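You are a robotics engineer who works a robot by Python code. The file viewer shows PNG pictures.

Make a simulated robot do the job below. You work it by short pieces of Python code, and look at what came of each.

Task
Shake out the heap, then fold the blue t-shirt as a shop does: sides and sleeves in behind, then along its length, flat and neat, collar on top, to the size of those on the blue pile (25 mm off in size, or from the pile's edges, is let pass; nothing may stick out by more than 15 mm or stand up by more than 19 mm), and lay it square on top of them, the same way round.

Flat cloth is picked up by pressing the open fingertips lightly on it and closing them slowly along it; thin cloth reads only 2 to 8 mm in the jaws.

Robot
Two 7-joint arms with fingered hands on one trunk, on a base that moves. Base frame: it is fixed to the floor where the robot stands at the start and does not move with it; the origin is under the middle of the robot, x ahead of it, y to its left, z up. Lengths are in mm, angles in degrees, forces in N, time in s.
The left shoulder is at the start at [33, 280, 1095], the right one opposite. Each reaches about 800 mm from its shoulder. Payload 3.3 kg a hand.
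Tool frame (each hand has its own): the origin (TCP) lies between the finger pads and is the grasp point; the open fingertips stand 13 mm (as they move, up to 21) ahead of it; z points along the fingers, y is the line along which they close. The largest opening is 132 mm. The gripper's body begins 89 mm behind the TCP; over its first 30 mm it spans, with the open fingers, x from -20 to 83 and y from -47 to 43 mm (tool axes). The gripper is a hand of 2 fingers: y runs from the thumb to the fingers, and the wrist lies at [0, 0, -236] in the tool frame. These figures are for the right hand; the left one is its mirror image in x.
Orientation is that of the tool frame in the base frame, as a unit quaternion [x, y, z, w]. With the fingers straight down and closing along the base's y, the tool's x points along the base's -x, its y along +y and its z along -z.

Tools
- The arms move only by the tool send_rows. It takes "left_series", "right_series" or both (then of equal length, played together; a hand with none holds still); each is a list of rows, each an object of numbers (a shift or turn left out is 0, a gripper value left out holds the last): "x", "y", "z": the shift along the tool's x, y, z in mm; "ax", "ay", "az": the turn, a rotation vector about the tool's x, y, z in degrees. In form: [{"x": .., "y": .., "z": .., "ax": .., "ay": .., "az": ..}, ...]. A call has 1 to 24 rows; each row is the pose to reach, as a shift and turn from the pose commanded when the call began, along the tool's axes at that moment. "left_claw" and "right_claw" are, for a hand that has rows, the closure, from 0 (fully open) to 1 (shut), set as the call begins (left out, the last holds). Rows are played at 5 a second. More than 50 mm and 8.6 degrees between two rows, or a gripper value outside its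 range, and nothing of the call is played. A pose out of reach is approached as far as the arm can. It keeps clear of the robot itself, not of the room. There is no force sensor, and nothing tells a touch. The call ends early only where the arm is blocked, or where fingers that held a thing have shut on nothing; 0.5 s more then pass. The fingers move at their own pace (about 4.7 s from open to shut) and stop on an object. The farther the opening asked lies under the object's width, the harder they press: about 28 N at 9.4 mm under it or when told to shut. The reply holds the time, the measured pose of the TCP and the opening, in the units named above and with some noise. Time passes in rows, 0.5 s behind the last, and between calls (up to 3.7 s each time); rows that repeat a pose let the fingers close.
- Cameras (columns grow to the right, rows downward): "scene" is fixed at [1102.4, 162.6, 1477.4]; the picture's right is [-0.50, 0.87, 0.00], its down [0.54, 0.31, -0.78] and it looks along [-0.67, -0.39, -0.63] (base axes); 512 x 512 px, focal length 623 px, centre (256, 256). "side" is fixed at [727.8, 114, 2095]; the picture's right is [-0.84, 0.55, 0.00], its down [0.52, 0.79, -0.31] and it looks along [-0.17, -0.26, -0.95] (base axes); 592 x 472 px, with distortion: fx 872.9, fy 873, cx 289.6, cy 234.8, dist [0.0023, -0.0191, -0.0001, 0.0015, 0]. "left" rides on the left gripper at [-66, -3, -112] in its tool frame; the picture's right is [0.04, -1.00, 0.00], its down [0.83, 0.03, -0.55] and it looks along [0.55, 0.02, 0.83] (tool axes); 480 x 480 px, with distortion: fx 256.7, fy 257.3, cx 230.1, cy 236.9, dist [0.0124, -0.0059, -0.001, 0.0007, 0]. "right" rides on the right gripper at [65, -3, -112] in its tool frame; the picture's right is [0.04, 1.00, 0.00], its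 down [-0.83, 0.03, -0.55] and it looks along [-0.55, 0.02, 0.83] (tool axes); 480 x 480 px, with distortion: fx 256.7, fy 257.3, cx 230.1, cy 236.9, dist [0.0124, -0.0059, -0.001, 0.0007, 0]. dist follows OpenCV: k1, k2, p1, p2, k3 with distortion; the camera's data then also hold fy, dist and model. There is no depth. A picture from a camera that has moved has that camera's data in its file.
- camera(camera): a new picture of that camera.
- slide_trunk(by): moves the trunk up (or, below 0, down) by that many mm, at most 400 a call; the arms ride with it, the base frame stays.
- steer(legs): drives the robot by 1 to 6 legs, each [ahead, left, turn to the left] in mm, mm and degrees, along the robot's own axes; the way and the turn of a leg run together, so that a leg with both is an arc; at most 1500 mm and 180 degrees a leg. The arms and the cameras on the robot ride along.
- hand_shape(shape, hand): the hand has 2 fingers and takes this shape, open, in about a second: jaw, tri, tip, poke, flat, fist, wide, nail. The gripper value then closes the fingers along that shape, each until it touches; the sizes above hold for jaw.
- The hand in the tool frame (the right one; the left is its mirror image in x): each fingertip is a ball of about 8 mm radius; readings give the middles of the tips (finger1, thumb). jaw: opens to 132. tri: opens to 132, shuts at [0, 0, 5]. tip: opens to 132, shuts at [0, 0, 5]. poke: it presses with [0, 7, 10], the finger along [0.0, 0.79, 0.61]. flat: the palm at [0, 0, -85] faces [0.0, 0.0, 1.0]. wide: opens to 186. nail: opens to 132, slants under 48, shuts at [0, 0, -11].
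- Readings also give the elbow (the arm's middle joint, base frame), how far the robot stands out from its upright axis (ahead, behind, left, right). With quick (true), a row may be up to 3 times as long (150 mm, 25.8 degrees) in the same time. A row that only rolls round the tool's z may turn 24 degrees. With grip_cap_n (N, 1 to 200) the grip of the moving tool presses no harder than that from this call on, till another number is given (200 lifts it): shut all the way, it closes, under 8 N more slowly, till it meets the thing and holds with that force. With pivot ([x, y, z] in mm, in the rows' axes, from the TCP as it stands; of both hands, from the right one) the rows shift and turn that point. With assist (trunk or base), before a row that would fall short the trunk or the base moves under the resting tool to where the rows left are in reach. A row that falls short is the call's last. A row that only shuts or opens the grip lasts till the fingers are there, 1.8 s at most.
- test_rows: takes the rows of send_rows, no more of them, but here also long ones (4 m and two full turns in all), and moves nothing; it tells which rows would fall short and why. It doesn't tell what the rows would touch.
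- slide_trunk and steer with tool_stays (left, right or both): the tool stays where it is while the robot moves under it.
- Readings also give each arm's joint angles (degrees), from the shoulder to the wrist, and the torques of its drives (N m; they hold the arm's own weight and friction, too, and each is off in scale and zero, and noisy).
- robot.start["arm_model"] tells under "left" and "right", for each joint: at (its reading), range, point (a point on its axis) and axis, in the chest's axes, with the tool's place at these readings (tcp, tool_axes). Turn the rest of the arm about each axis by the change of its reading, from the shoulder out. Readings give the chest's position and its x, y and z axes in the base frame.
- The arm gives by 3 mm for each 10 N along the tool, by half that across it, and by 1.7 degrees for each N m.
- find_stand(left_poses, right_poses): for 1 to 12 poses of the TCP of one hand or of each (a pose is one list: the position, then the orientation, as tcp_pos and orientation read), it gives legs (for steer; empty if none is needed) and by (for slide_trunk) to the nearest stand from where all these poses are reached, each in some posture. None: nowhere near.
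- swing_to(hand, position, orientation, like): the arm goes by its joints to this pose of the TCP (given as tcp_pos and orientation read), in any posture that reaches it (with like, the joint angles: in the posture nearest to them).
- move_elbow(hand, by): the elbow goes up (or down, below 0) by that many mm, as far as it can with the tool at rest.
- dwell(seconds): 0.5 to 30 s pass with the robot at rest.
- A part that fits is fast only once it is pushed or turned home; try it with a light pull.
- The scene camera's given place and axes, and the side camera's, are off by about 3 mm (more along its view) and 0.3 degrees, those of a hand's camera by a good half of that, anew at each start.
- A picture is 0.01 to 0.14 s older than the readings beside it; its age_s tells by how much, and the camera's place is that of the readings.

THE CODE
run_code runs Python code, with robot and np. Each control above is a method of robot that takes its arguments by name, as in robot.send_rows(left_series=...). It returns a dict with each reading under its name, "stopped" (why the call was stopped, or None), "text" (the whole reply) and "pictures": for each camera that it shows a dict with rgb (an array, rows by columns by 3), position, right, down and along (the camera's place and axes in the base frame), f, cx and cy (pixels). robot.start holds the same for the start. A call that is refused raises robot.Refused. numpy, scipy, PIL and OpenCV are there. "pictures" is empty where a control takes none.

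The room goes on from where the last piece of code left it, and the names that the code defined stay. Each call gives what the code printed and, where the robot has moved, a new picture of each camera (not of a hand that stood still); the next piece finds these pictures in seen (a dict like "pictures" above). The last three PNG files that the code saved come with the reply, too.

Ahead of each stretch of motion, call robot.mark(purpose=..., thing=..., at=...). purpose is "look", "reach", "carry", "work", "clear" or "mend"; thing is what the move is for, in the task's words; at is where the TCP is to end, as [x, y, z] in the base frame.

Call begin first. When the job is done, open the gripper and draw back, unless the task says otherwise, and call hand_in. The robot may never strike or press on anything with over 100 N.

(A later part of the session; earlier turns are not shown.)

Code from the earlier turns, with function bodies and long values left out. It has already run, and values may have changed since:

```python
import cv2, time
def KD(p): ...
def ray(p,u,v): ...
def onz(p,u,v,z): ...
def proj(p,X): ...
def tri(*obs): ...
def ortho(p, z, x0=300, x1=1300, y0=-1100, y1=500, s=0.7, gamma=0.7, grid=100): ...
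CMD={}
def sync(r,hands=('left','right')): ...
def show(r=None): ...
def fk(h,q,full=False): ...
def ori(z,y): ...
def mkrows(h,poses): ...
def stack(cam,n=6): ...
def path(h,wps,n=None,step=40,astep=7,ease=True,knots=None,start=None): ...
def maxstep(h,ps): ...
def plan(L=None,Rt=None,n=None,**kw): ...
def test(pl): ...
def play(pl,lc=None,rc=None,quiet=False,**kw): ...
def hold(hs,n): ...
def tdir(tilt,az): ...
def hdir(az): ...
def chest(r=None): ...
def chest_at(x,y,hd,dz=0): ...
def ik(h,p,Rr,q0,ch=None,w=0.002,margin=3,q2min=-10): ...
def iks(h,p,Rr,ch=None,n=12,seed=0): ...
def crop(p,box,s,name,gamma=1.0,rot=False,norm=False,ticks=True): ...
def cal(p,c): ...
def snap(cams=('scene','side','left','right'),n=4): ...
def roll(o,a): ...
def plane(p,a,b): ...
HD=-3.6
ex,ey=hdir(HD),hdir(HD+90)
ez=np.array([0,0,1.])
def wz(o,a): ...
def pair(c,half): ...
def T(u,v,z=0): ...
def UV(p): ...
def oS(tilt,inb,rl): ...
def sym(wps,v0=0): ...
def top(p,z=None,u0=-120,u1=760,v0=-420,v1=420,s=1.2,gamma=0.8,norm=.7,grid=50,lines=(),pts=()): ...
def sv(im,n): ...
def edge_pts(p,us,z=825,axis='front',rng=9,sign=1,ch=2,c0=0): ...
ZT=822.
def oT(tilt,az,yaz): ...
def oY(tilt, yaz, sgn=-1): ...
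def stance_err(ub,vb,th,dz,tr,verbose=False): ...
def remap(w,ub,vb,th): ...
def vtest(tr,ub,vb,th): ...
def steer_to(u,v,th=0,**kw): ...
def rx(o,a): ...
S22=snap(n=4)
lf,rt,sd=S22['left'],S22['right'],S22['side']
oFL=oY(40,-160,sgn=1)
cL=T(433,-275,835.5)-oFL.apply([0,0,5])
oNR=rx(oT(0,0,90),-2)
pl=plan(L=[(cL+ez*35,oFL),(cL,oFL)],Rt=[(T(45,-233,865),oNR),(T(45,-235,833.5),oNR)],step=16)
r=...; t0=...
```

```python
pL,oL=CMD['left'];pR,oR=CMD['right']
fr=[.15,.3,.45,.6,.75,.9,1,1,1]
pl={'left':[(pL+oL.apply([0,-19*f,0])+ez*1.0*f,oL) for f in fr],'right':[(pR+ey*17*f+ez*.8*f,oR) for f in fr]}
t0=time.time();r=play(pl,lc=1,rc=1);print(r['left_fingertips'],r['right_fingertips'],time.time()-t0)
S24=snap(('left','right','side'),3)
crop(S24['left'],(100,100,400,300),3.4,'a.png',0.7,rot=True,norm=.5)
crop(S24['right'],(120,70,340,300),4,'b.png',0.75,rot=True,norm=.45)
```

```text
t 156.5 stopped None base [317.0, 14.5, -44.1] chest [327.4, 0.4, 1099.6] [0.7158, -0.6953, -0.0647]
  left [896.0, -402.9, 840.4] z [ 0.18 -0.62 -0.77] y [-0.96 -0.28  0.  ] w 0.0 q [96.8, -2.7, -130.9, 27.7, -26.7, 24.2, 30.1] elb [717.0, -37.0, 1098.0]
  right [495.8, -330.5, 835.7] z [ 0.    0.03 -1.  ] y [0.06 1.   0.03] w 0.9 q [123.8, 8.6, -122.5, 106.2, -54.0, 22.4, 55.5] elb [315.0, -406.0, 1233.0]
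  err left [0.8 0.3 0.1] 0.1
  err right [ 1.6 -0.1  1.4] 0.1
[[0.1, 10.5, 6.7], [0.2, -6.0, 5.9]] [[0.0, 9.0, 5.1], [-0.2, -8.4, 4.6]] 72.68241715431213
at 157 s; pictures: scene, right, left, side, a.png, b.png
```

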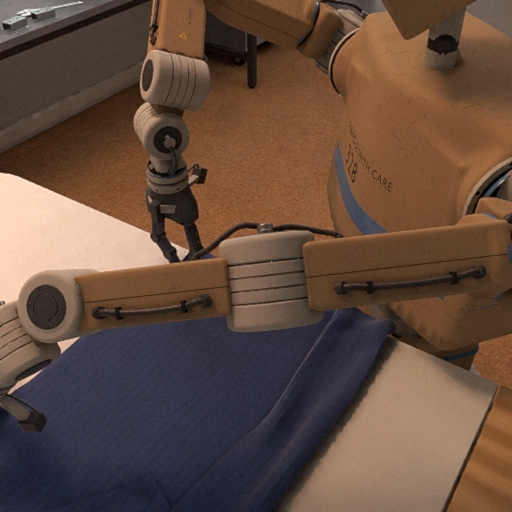

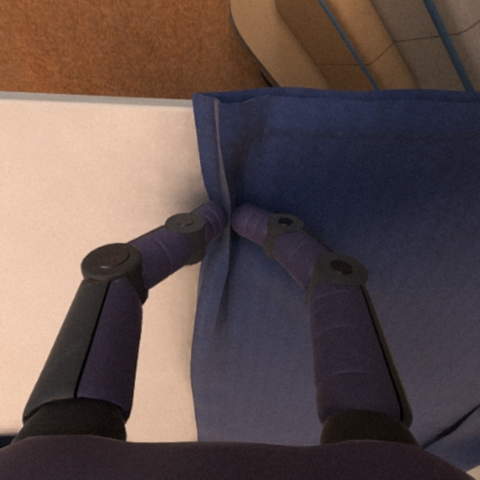

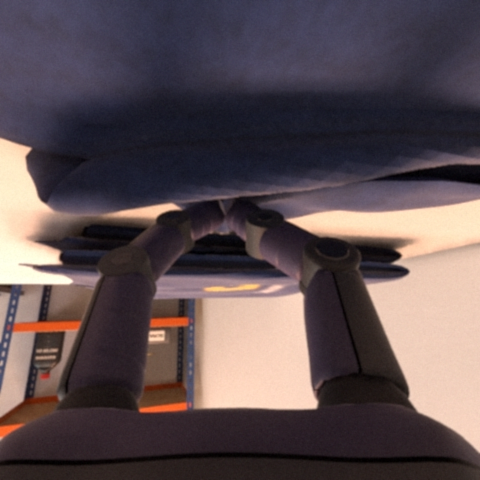

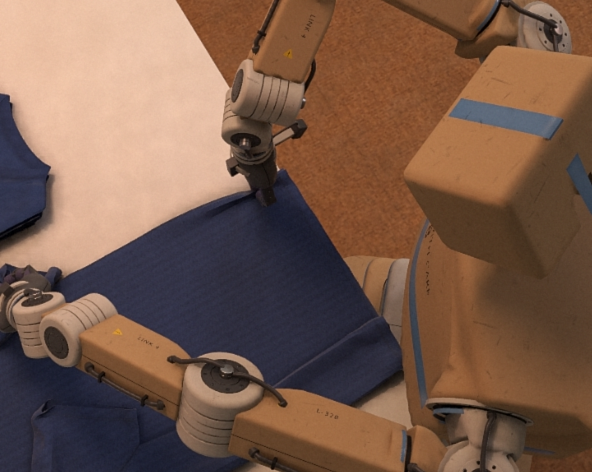

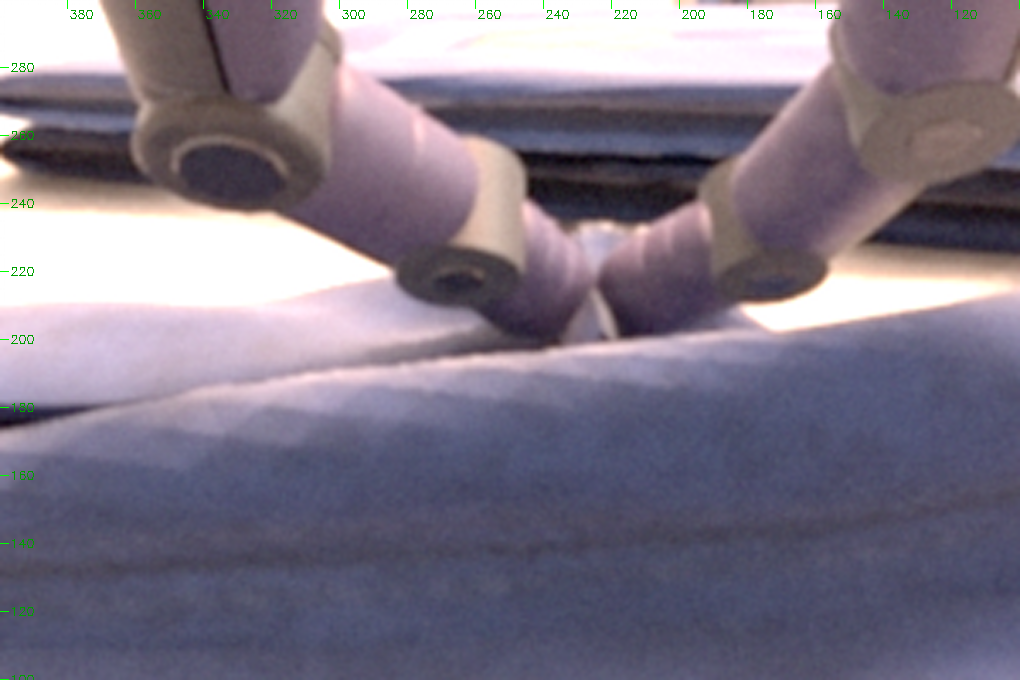

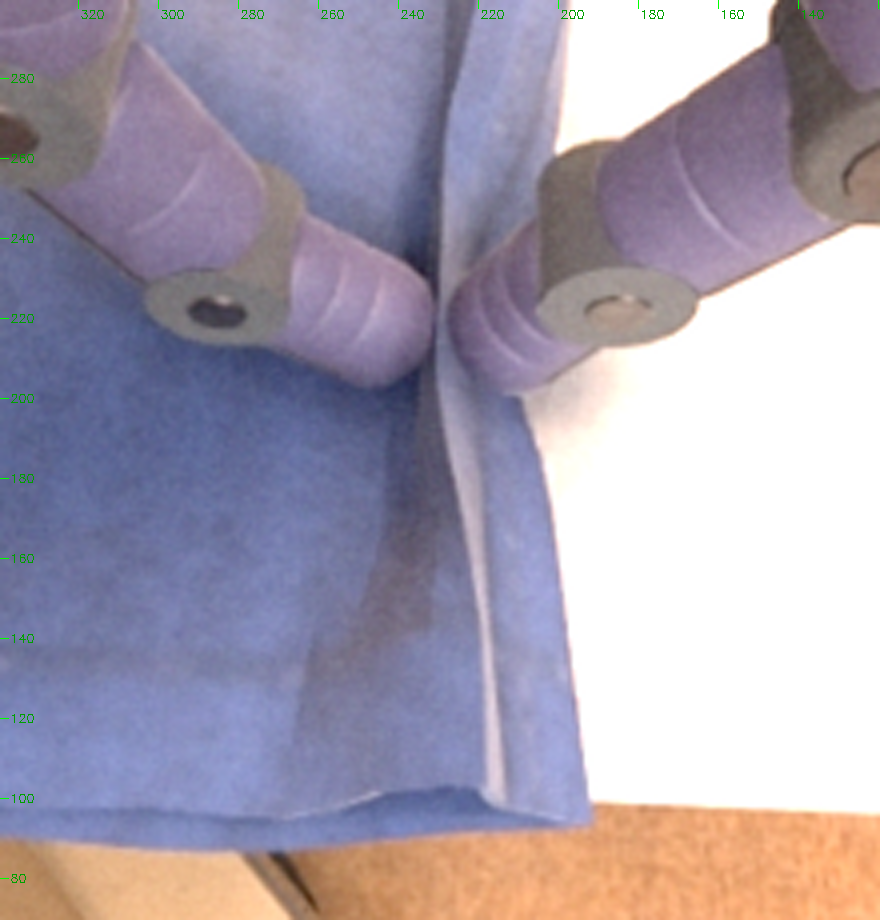

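```python
def oFar(tilt,az,thumb_az):  # left hand; thumb toward thumb_az
    return ori(tdir(tilt,HD+az),-hdir(HD+thumb_az))
farA=[(T(456,-274,868),oFar(42,-66,15)),(T(466,-272,905),oFar(45,-60,0))]
nearA=[(T(45,-214,848),oNR),(T(45,-205,864),oT(0,0,90))]
pl=plan(L=farA,Rt=nearA,n=5,ease=False)
r=test(pl)
if 'every row' in r['text']:
    t0=time.time()
    robot.mark(purpose='work',thing="fold the right side and sleeve in",at=T(485,45,858).round().tolist())
    r=play(pl);print(r['left_fingertips'],r['right_fingertips'],time.time()-t0)
```

```text
TEST 5 rows: every row is in reach
left fingertips at the last pose, as now bent (base frame): [[904.0, -416.0, 897.0], [919.0, -413.0, 902.0]]
right fingertips at the last pose, as now bent (base frame): [[496.0, -308.0, 858.0], [495.0, -326.0, 858.0]]
t 158.3 stopped None base [317.0, 14.5, -44.1] chest [327.7, -0.2, 1099.5] [0.7157, -0.6953, -0.0653]
  left [910.9, -409.4, 904.7] z [ 0.31 -0.63 -0.71] y [-0.95 -0.18 -0.26] w 0.0 q [105.1, -0.5, -126.9, 37.7, -32.6, 13.0, 16.5] elb [723.0, -28.0, 1141.0]
  right [495.9, -317.9, 864.1] z [ 0.  0. -1.] y [0.06 1.   0.  ] w 0.0 q [127.9, 7.0, -119.0, 107.9, -56.7, 25.2, 59.0] elb [313.9, -393.0, 1253.0]
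  err left [-0.1  1.3 -0.3] 0.4
  err right [ 0.9 -0.5  0.1] 0.1
[[-0.2, 9.7, 7.1], [0.2, -6.0, 5.9]] [[0.0, 9.0, 5.1], [0.4, -6.5, 5.7]] 53.42535662651062
at 158 s; pictures: scene, right, left, side
```

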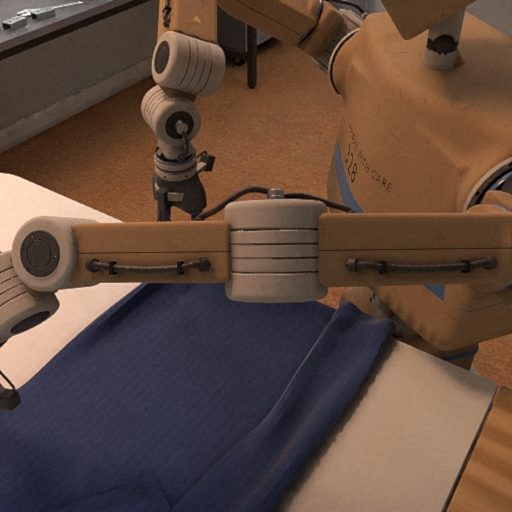

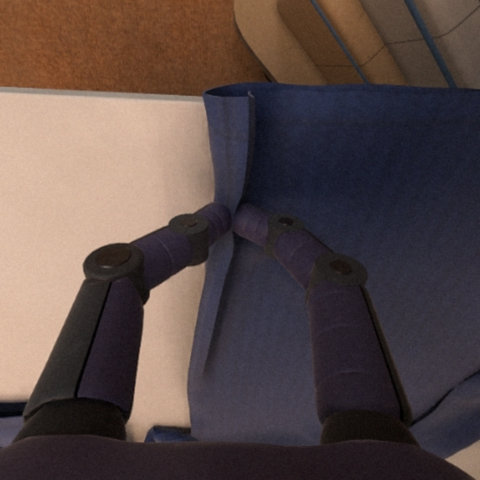

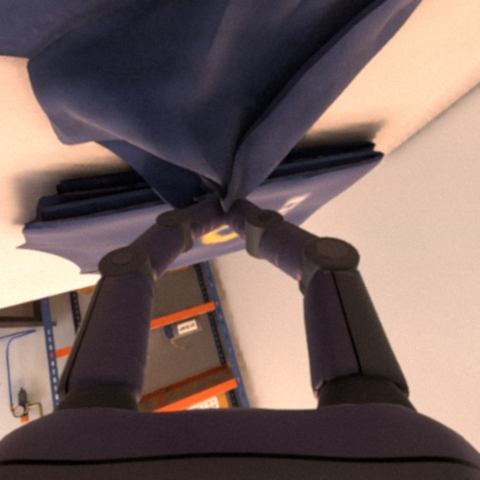

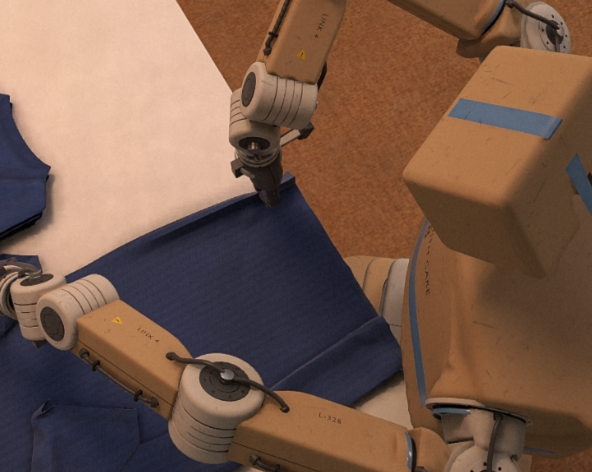

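```python
farB=[(T(486,-222,968),oFar(44,-55,-25)),(T(497,-135,998),oFar(34,-48,-55)),(T(500,-30,962),oFar(32,-55,-80)),(T(500,50,868),ori(tdir(40,HD-68),hdir(HD+90)-ez*.8))]
nearB=[(T(45,-175,893),oT(0,0,90)),(T(45,-132,908),oT(4,90,90)),(T(45,-82,892),oT(9,90,90)),(T(45,-50,852),oT(13,90,90))]
pl=plan(L=farB,Rt=nearB,n=16,knots=[.22,.45,.72,1])
r=test(pl)
if 'every row' in r['text']:
    t0=time.time()
    r=play(pl);print(r['left_fingertips'],r['right_fingertips'],time.time()-t0)
    S25=snap(n=3)
    sv(top(S25['side'],z=ZT+5,u0=-60,u1=600,v0=-260,v1=200,s=1.6,norm=.5,lines=(133,-135)),'a.png')
    sv(top(S25['scene'],z=ZT+5,u0=-60,u1=480,v0=-260,v1=200,s=1.6,norm=.55,lines=(133,-135)),'b.png')
```

```text
TEST 24 rows: every row is in reach
left fingertips at the last pose, as now bent (base frame): [[967.0, -87.0, 856.0], [966.0, -99.0, 867.0]]
right fingertips at the last pose, as now bent (base frame): [[506.0, -153.0, 849.0], [505.0, -168.0, 846.0]]
t 164.4 stopped None base [317.0, 14.5, -44.1] chest [328.4, 2.2, 1099.5] [0.7157, -0.6954, -0.0642]
  left [964.8, -91.0, 867.7] z [ 0.21 -0.61 -0.76] y [ 0.04  0.79 -0.62] w 0.0 q [117.6, 64.6, -123.6, 97.7, -36.9, 3.9, -98.7] elb [810.0, 275.0, 1145.0]
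  right [505.5, -162.7, 851.6] z [ 0.01  0.23 -0.97] y [0.06 0.97 0.23] w 0.0 q [120.4, -1.7, -107.1, 111.3, -50.0, 21.8, 77.4] elb [356.0, -369.0, 1223.0]
  err left [-0.4  0.5 -0.3] 0.4
  err right [ 0.7  0.  -0.4] 0.2
[[-0.2, 9.7, 7.1], [-0.5, -4.5, 6.6]] [[0.0, 9.0, 5.1], [-0.6, -4.4, 4.6]] 227.58706760406494
at 164 s; pictures: scene, right, left, side, a.png, b.png
```

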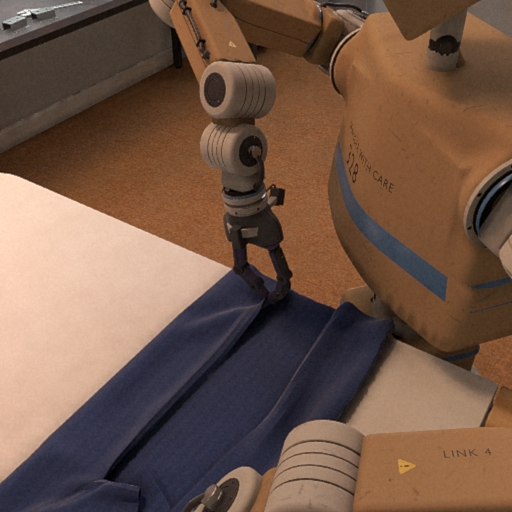

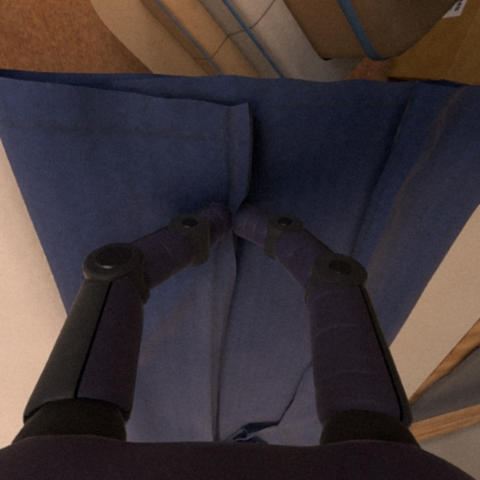

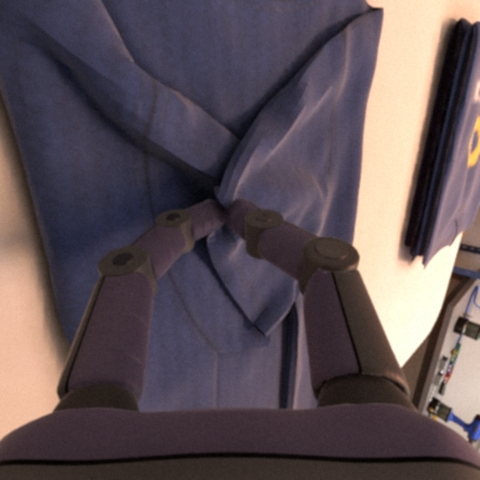

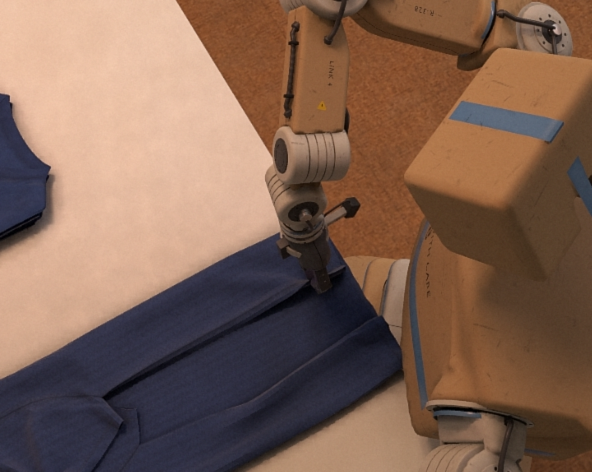

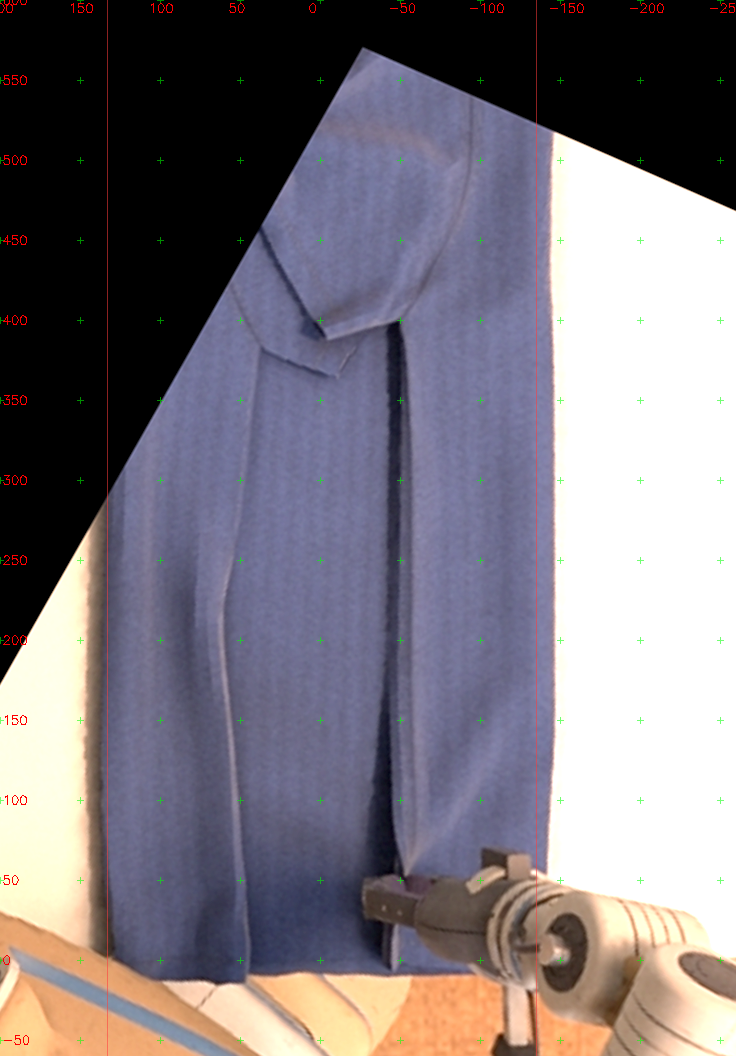

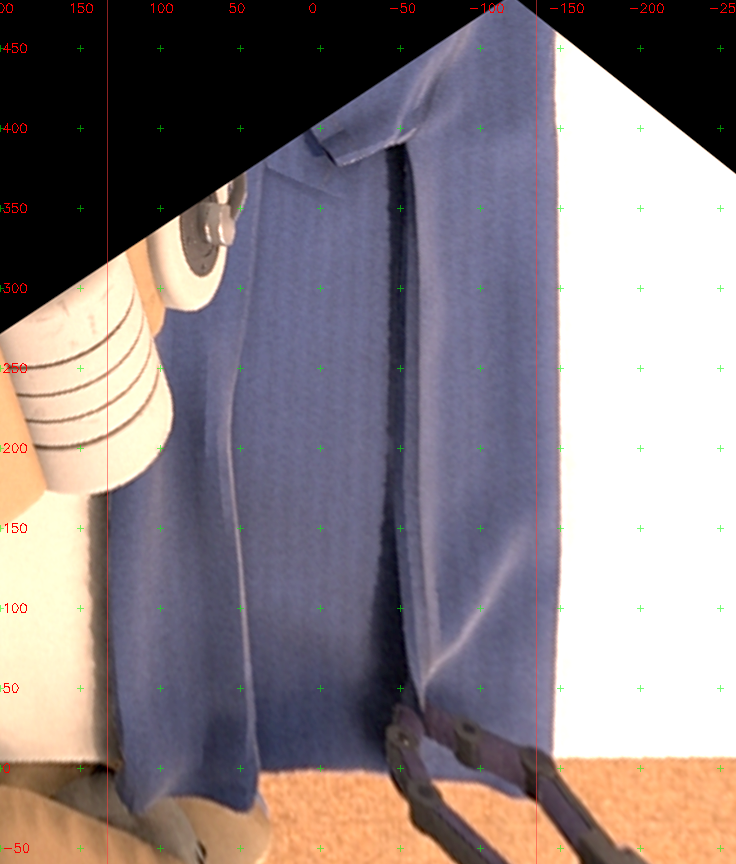

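```python
sv(top(S25['left'],z=ZT+8,u0=300,u1=700,v0=-260,v1=200,s=2,norm=.6,lines=(130,-137)),'a.png')
for uv in [(383,10),(375,80),(361,160),(358,220),(5,110),(30,200),(60,320)]: print(uv,[UV(onz(S25['left'],*uv,z)).round()[:2] for z in (826,832,840)])
```

```text
(383, 10) [array([ 644., -159.]), array([ 640., -147.]), array([ 633., -130.])]
(375, 80) [array([ 591., -162.]), array([ 588., -150.]), array([ 585., -133.])]
(361, 160) [array([ 517., -156.]), array([ 518., -144.]), array([ 519., -128.])]
(358, 220) [array([ 450., -168.]), array([ 453., -155.]), array([ 458., -139.])]
(5, 110) [array([551., 126.]), array([551., 126.]), array([550., 126.])]
(30, 200) [array([516., 126.]), array([517., 126.]), array([518., 126.])]
(60, 320) [array([456., 128.]), array([459., 128.]), array([464., 128.])]
at 164 s; pictures: a.png
```

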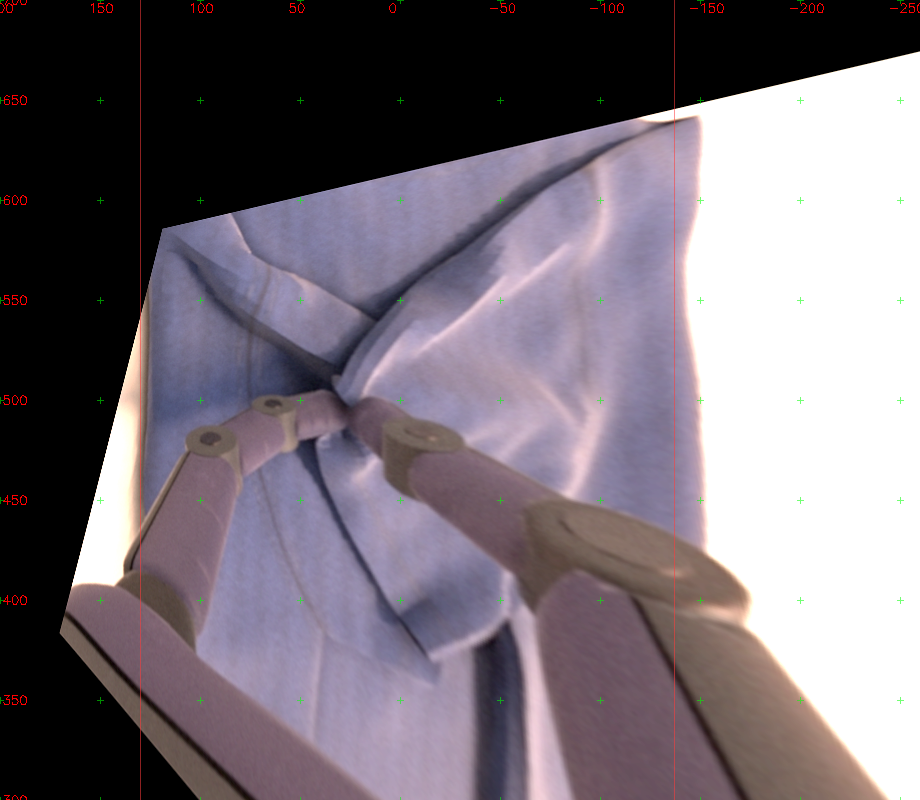

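```python
oF=CMD['left'][1]
t0=time.time()
pl=plan(L=[(T(494,64,864),oF)],Rt=[(T(42,-28,850),oT(17,90,90))],n=3,ease=False)
r=test(pl)
if 'every row' in r['text']:
    r=play(pl)
    pl=plan(L=[(T(494,65,865),oF),(T(492,78,878),oF),(T(490,85,905),oF),(T(470,75,990),ori(tdir(22,HD-50),hdir(HD+120)))],
            Rt=[(T(42,-27,850),oT(17,90,90)),(T(42,-8,854),oT(21,90,90)),(T(44,-5,875),oT(21,90,90)),(T(80,-90,980),oT(6,60,85))],n=14,knots=[.27,.48,.62,1],ease=False)
    r=test(pl)
    if 'every row' in r['text']:
        robot.mark(purpose='clear',thing="t-shirt's right sleeve and side",at=T(470,75,990).round().tolist())
        r=play(pl,lc=0.72,rc=0.75);print(time.time()-t0)
        S26=snap(n=3)
        sv(top(S26['side'],z=ZT+8,u0=-60,u1=600,v0=-260,v1=200,s=1.6,norm=.5,lines=(133,-135)),'a.png')
        sv(top(S26['scene'],z=ZT+5,u0=-60,u1=480,v0=-260,v1=200,s=1.6,norm=.55,lines=(133,-135)),'b.png')
        sv(top(S26['left'],z=ZT+8,u0=300,u1=720,v0=-260,v1=200,s=2,norm=.6,lines=(130,-137)),'c.png')
```

```text
TEST 3 rows: every row is in reach
left fingertips at the last pose, as now bent (base frame): [[962.0, -73.0, 852.0], [961.0, -84.0, 862.0]]
right fingertips at the last pose, as now bent (base frame): [[504.0, -131.0, 848.0], [504.0, -144.0, 845.0]]
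t 165.5 stopped None base [317.0, 14.5, -44.1] chest [328.3, 2.4, 1099.5] [0.7157, -0.6955, -0.064]
  left [959.4, -76.7, 863.7] z [ 0.21 -0.61 -0.76] y [ 0.04  0.79 -0.62] w 0.0 q [118.0, 67.7, -123.8, 100.4, -37.4, 3.0, -99.9] elb [806.0, 289.0, 1140.0]
  right [504.3, -141.0, 850.2] z [ 0.02  0.29 -0.96] y [0.06 0.96 0.29] w 0.0 q [118.0, -1.6, -105.8, 111.7, -48.3, 20.9, 78.5] elb [359.0, -372.0, 1213.0]
  err left [-0.6  0.4 -0.3] 0.4
  err right [ 1.1 -0.4  0.2] 0.2
TEST 14 rows: every row is in reach
left fingertips at the last pose, as now bent (base frame): [[934.0, -58.0, 979.0], [940.0, -70.0, 986.0]]
right fingertips at the last pose, as now bent (base frame): [[539.0, -196.0, 976.0], [537.0, -209.0, 976.0]]
t 170.0 stopped None base [317.0, 14.5, -44.1] chest [327.8, 1.9, 1099.2] [0.7158, -0.6953, -0.0642]
  left [937.1, -63.8, 989.9] z [ 0.22 -0.3  -0.93] y [-0.39  0.84 -0.37] w 39.1 q [137.0, 47.4, -118.5, 90.0, -75.4, 17.2, -68.3] elb [790.0, 217.0, 1238.0]
  right [537.8, -204.8, 980.4] z [ 0.06  0.09 -0.99] y [0.15 0.99 0.09] w 33.6 q [139.3, -2.0, -102.5, 97.7, -60.0, 42.4, 73.0] elb [318.0, -328.0, 1302.9]
  err left [ 0.3  0.9 -0.1] 0.2
  err right [0.6 0.  0.4] 0.1
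145.0007209777832
at 170 s; pictures: scene, right, left, side, a.png, b.png, c.png
```

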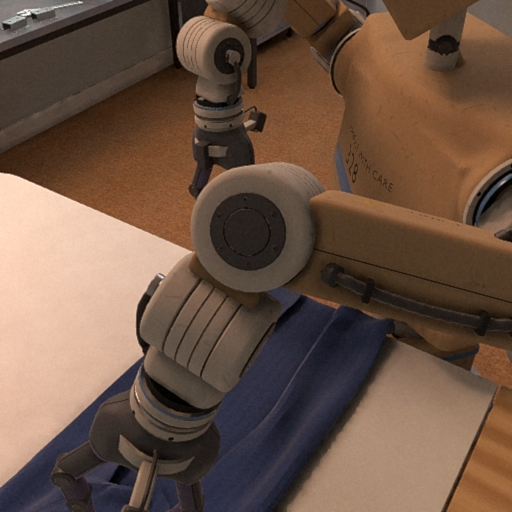

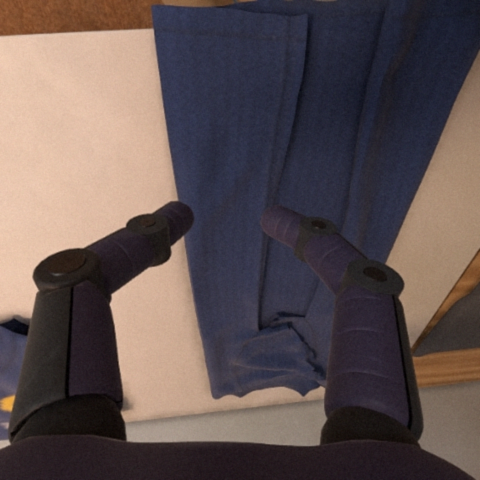

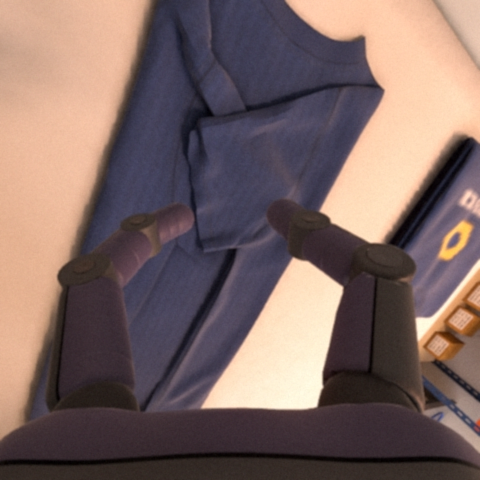

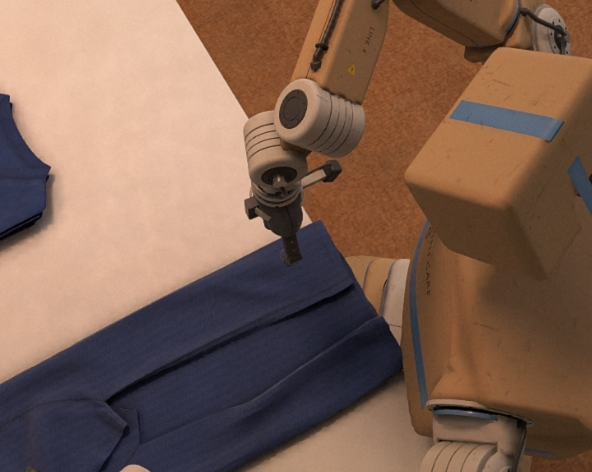

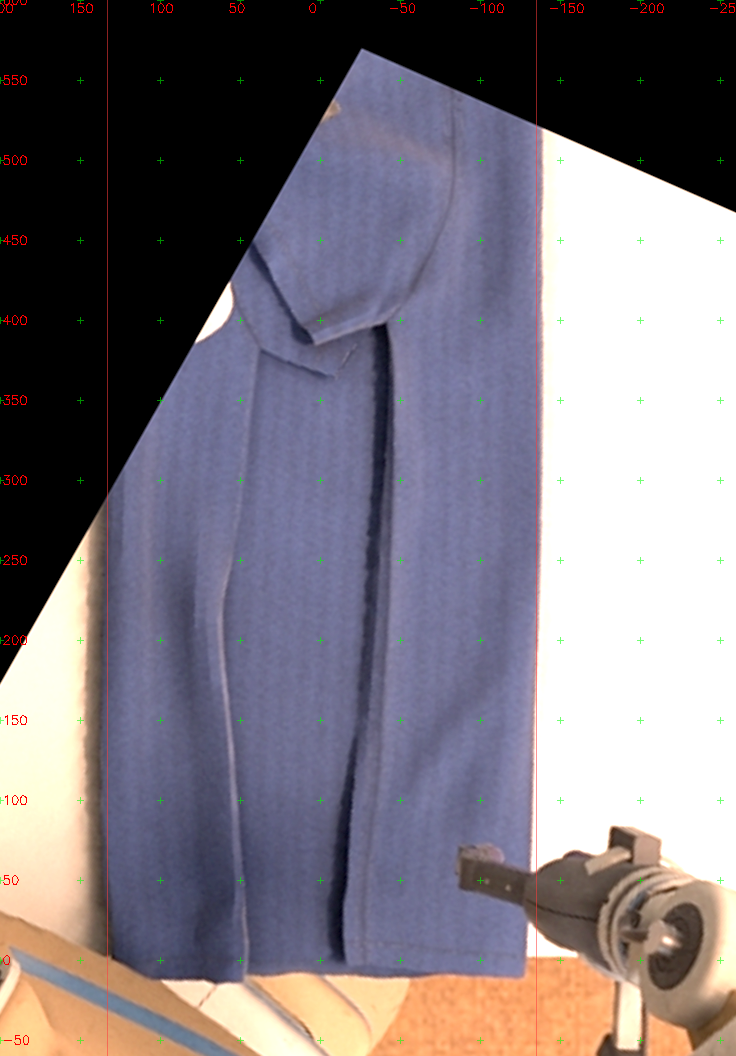

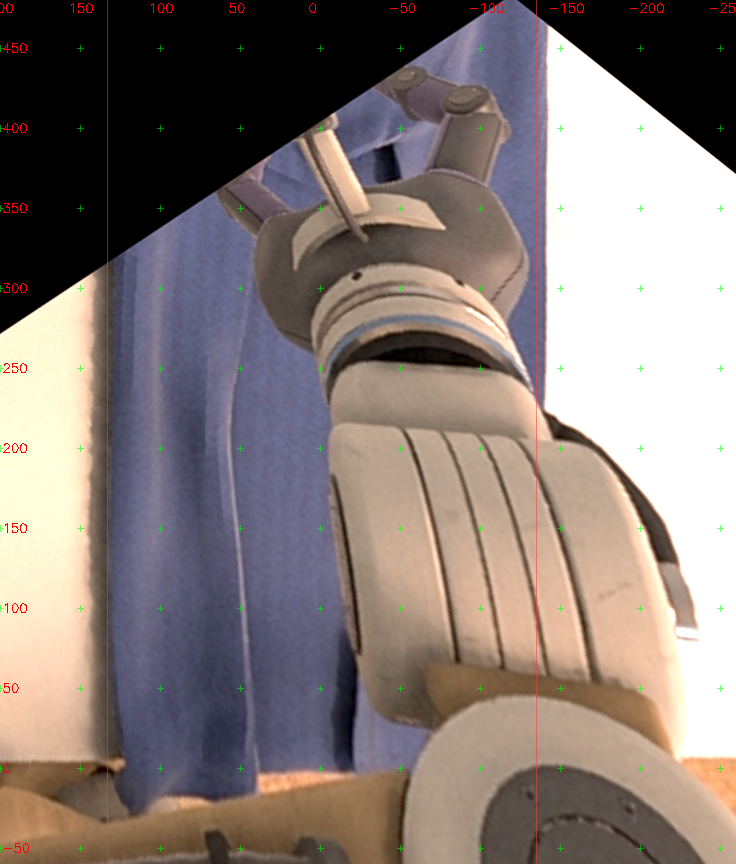

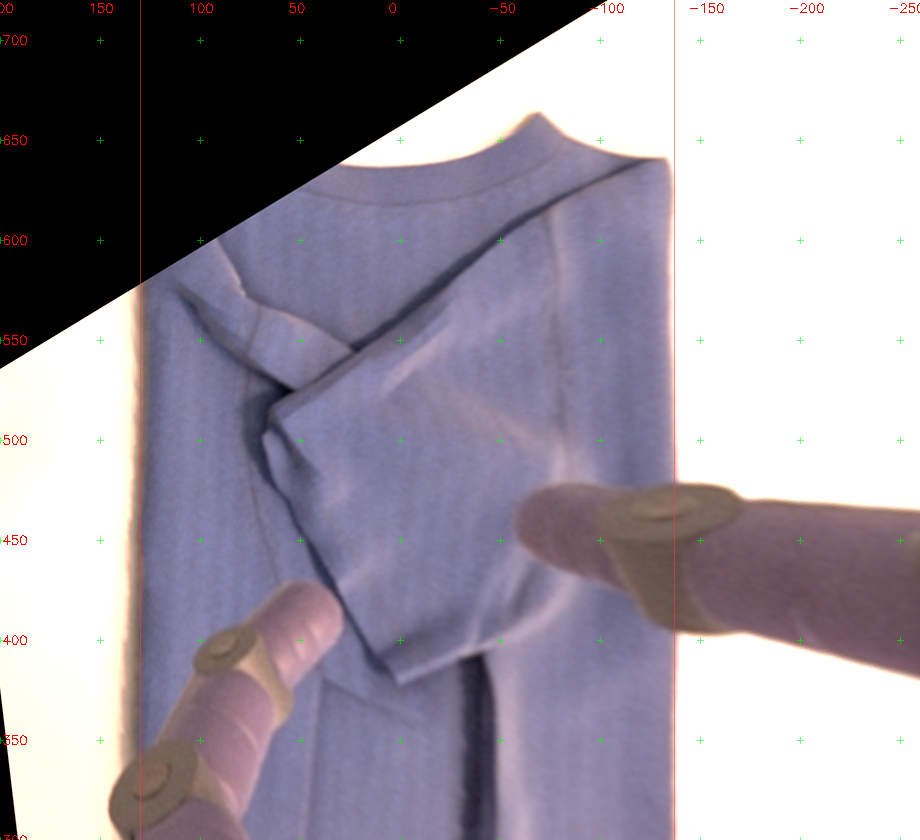

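```python
t0=time.time()
robot.mark(purpose='reach',thing="folded t-shirt's side edges",at=T(150,122,875).round().tolist())
r=steer_to(-138,0,0);show()
oP=oT(0,0,180)
pl=plan(L=[(T(220,200,950),oP),(T(150,122,875),oP)],Rt=[(T(155,-100,940),oP),(T(150,-120,875),oP)])
r=test(pl)
if 'every row' in r['text']:
    r=play(pl,lc=0.72,rc=0.72);print(time.time()-t0)
    S27=snap(n=3)
    sv(top(S27['side'],z=ZT+8,u0=-60,u1=600,v0=-260,v1=200,s=1.4,norm=.5,lines=(133,-135)),'a.png')
```

```text
leg [  55.6 -104.8   40.5]
base uv [-136.   -1.] 0.0
t 172.4 stopped None base [327.5, -102.4, -3.6] chest [339.8, -101.8, 1099.2] [0.9961, -0.0609, -0.0641]
  left [844.8, 245.2, 989.9] z [ 0.36 -0.09 -0.93] y [-0.85  0.39 -0.37] w 39.1 q [137.0, 47.4, -118.5, 90.1, -75.4, 17.2, -68.3] elb [550.0, 362.0, 1238.0]
  right [633.6, -121.8, 979.8] z [-0.01  0.1  -0.99] y [-0.53  0.84  0.09] w 33.6 q [139.2, -2.1, -102.5, 97.9, -60.0, 42.3, 73.1] elb [547.0, -359.0, 1303.0]
TEST 12 rows: every row is in reach
left fingertips at the last pose, as now bent (base frame): [[593.0, 4.0, 869.0], [648.0, 1.0, 870.0]]
right fingertips at the last pose, as now bent (base frame): [[580.0, -238.0, 870.0], [630.0, -241.0, 870.0]]
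t 176.0 stopped None base [327.4, -102.3, -3.6] chest [339.7, -103.7, 1099.1] [0.9961, -0.0613, -0.0642]
  left [620.9, 2.0, 874.5] z [-0.  0. -1.] y [-1.    0.06  0.  ] w 39.1 q [127.4, 12.5, -107.7, 125.8, -62.7, 21.2, 23.1] elb [620.0, 196.0, 1254.0]
  right [605.9, -239.4, 875.6] z [ 0. -0. -1.] y [-1.    0.06 -0.  ] w 37.1 q [135.2, 9.0, -116.6, 126.1, -51.1, 22.5, 25.2] elb [563.0, -419.0, 1283.0]
  err left [ 0.5 -0.3 -0.5] 0.3
  err right [ 0.7 -0.2  0.6] 0.3
6.561805725097656
at 176 s; pictures: scene, right, left, side, a.png
```

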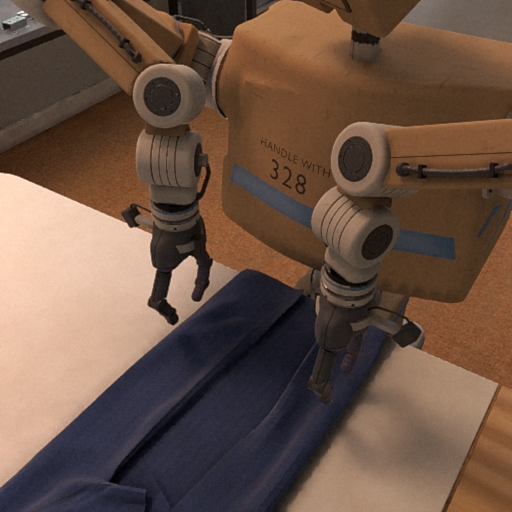

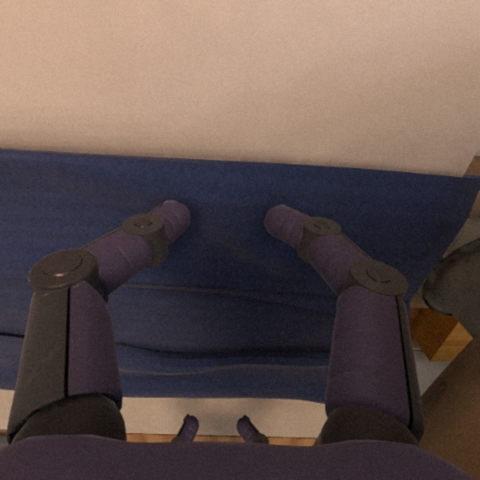

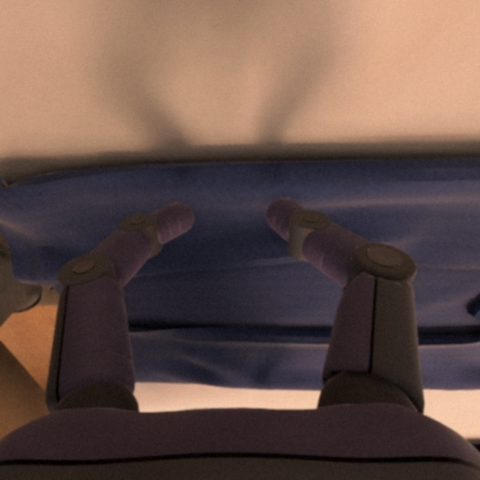

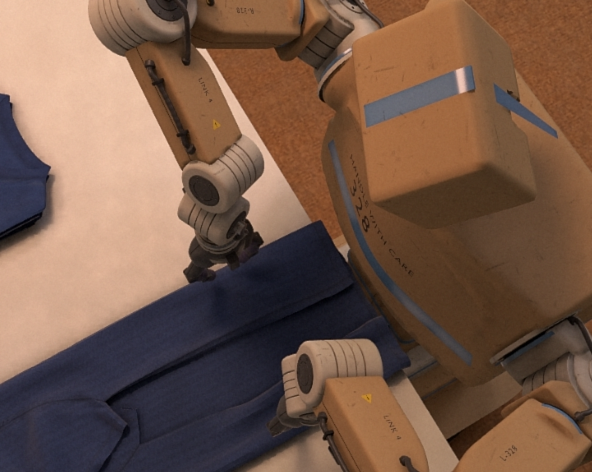

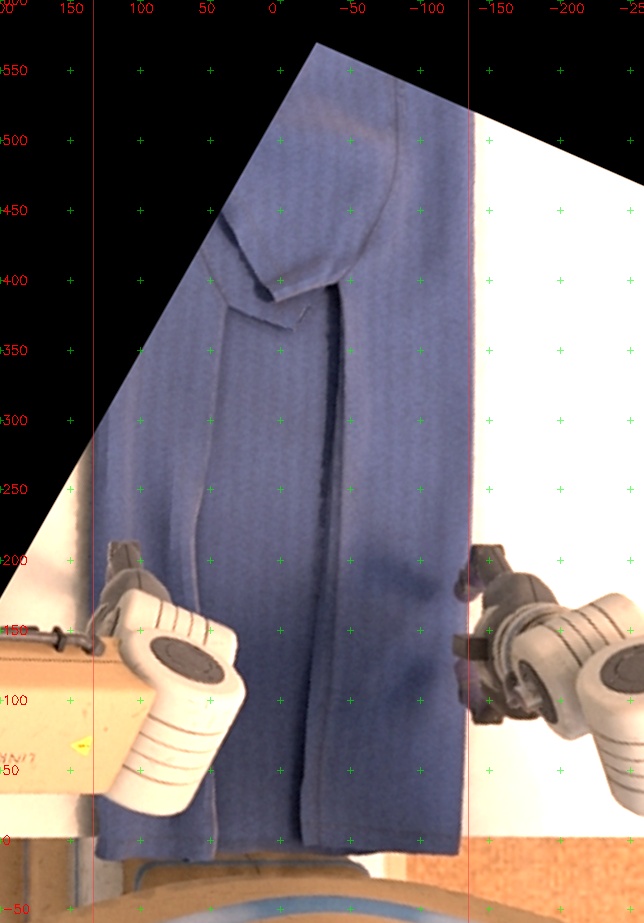

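```python
t0=time.time()
robot.mark(purpose='work',thing="slide the t-shirt's hem over the table edge",at=T(122,119,835.5).round().tolist())
Ls=[(T(u_,119,z),oP) for u_,z in [(150,858),(150,843),(150,836),(149,835.5),(143,835.5),(135,835.5),(127,835.5),(122,835.5)]]
Rs=[(T(u_,-116,z),oP) for u_,z in [(150,858),(150,843),(150,835.5),(149,835),(143,835),(135,835),(127,835),(122,835)]]
pl={'left':Ls,'right':Rs}
r=test(pl)
if 'every row' in r['text']:
    r=play(pl);print(r['left_fingertips'],r['right_fingertips'],time.time()-t0)
    S28=snap(('side','scene'),n=3)
    sv(top(S28['side'],z=ZT+8,u0=-60,u1=600,v0=-260,v1=200,s=1.4,norm=.5,lines=(133,-135)),'a.png')
```

```text
TEST 8 rows: every row is in reach
left fingertips at the last pose, as now bent (base frame): [[565.0, 3.0, 830.0], [620.0, -1.0, 831.0]]
right fingertips at the last pose, as now bent (base frame): [[551.0, -232.0, 830.0], [605.0, -235.0, 830.0]]
t 178.1 stopped None base [327.5, -102.3, -3.6] chest [339.5, -103.8, 1099.3] [0.9961, -0.0613, -0.0639]
  left [593.8, 1.0, 837.0] z [ 0.  0. -1.] y [-1.    0.06 -0.  ] w 26.7 q [122.0, 9.4, -108.6, 131.6, -61.8, 12.2, 30.6] elb [634.0, 180.0, 1230.0]
  right [579.4, -233.0, 836.9] z [ 0.01 -0.   -1.  ] y [-1.    0.06 -0.01] w 37.7 q [130.2, 4.9, -117.4, 131.3, -49.5, 12.9, 32.2] elb [580.0, -399.0, 1263.0]
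  err left [ 1.6 -0.1  1.5] 0.3
  err right [1.9 0.4 1.9] 0.5
[[0.2, 17.3, 4.5], [0.2, -23.0, 4.2]] [[0.0, 25.1, 4.4], [-0.4, -28.1, 5.2]] 70.02777981758118
at 179 s; pictures: scene, right, left, side, a.png
```

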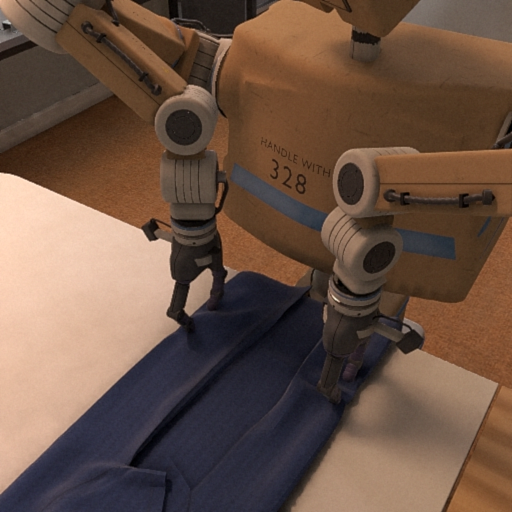

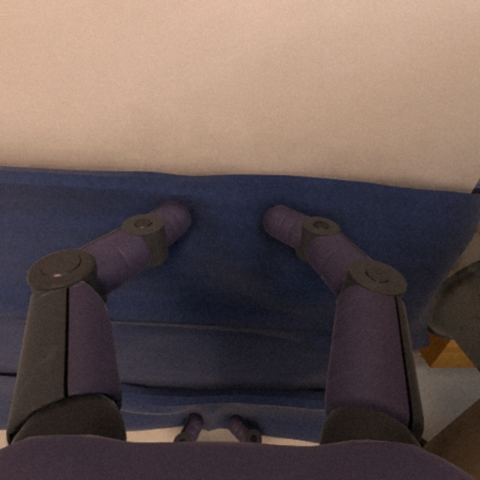

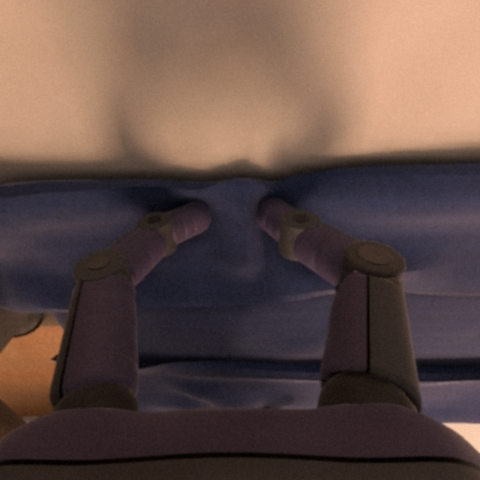

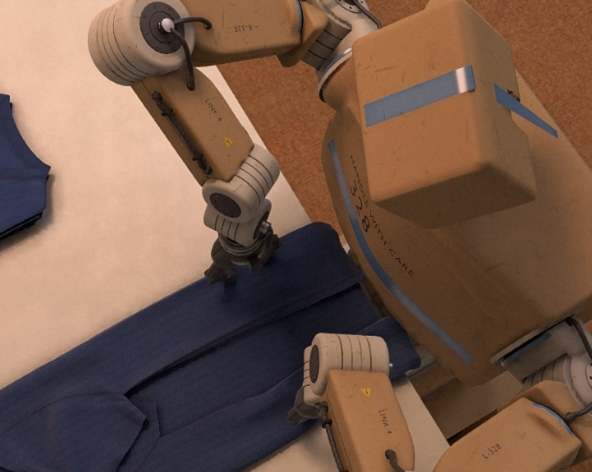

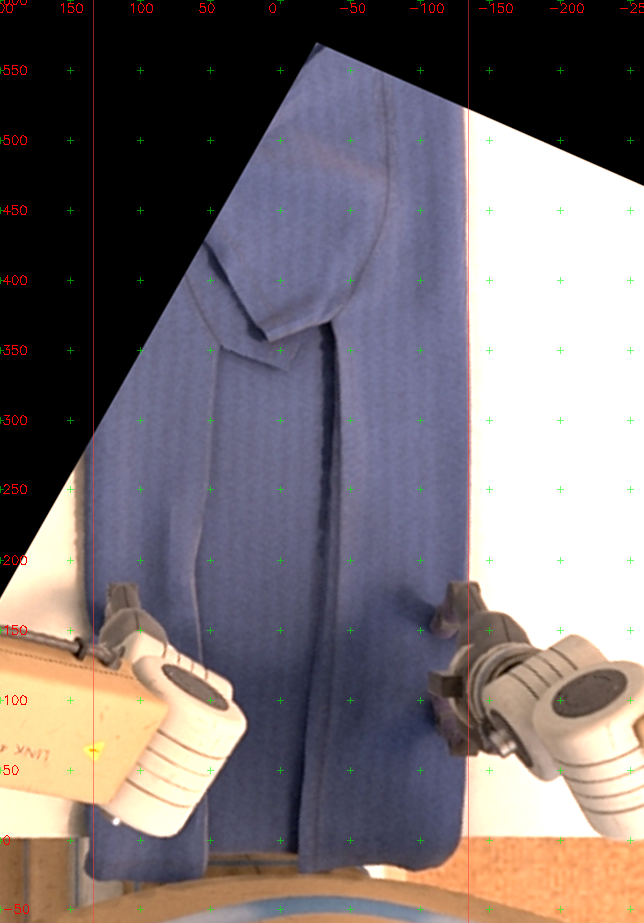

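```python
oGL=oY(42,-120,1);oGR=oY(42,120,-1)
pl=plan(L=[(T(126,119,880),oP),(T(350,125,950),oT(18,-25,-150)),(T(560,135,915),oGL)],Rt=[(T(126,-116,880),oP),(T(350,-120,950),oT(18,25,150)),(T(560,-130,915),oGR)])
r=test(pl)
test(plan(L=[(T(560,135,915),oGL),(T(587,129,838),oGL),(T(577,112,838),oGL)],Rt=[(T(560,-130,915),oGR),(T(590,-124,838),oGR),(T(580,-107,838),oGR)],step=90,astep=20,n=20))
if 'every row' in r['text']:
    t0=time.time()
    robot.mark(purpose='reach',thing="t-shirt's shoulder corners",at=T(587,129,838).round().tolist())
    r=play(pl,lc=0.64,rc=0.64);print(time.time()-t0)
    S29=snap(n=4)
    sv(top(S29['left'],z=ZT+10,u0=470,u1=700,v0=-50,v1=200,s=3.5,norm=.6,grid=25),'a.png')
    sv(top(S29['right'],z=ZT+10,u0=470,u1=700,v0=-200,v1=50,s=3.5,norm=.45,grid=25),'b.png')
```

```text
TEST 15 rows: every row is in reach
left fingertips at the last pose, as now bent (base frame): [[1022.0, -27.0, 912.0], [1044.0, 6.0, 912.0]]
right fingertips at the last pose, as now bent (base frame): [[1005.0, -250.0, 912.0], [1028.0, -298.0, 913.0]]
TEST 20 rows: left hand would fall short: row 19 (row 19: joint 3 at its end (1 is at the shoulder); short by 11.0 mm and 0.0 degrees; another posture of the arm reaches the last pose; with assist the robot looks for a place from which the rows are in reach)
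right hand would fall short: row 18, 19 (row 18: joint 3 at its end (1 is at the shoulder); short by 16.0 mm and 0.0 degrees; another posture of the arm reaches the last pose; with assist the robot looks for a place from which the rows are in reach)
left fingertips at the last pose, as now bent (base frame): [[1038.0, -51.0, 835.0], [1060.0, -18.0, 835.0]]
right fingertips at the last pose, as now bent (base frame): [[1027.0, -228.0, 835.0], [1050.0, -276.0, 836.0]]
t 183.3 stopped None base [327.4, -102.3, -3.6] chest [341.7, -103.9, 1099.8] [0.996, -0.0613, -0.0657]
  left [1030.2, -11.0, 914.5] z [ 0.56 -0.37 -0.74] y [-0.55 -0.83 -0.01] w 47.6 q [105.3, 9.3, -113.2, 43.3, -39.8, 14.9, 17.9] elb [661.0, 178.0, 1148.0]
  right [1014.0, -274.8, 916.1] z [ 0.6   0.3  -0.74] y [-0.45  0.9   0.  ] w 47.3 q [107.7, 7.8, -121.8, 44.8, -34.0, 18.6, 25.9] elb [623.0, -418.0, 1157.0]
  err left [-0.2 -0.6 -0.5] 0.4
  err right [0.3 0.1 1.1] 0.1
85.31151485443115
at 183 s; pictures: scene, right, left, side, a.png, b.png
```

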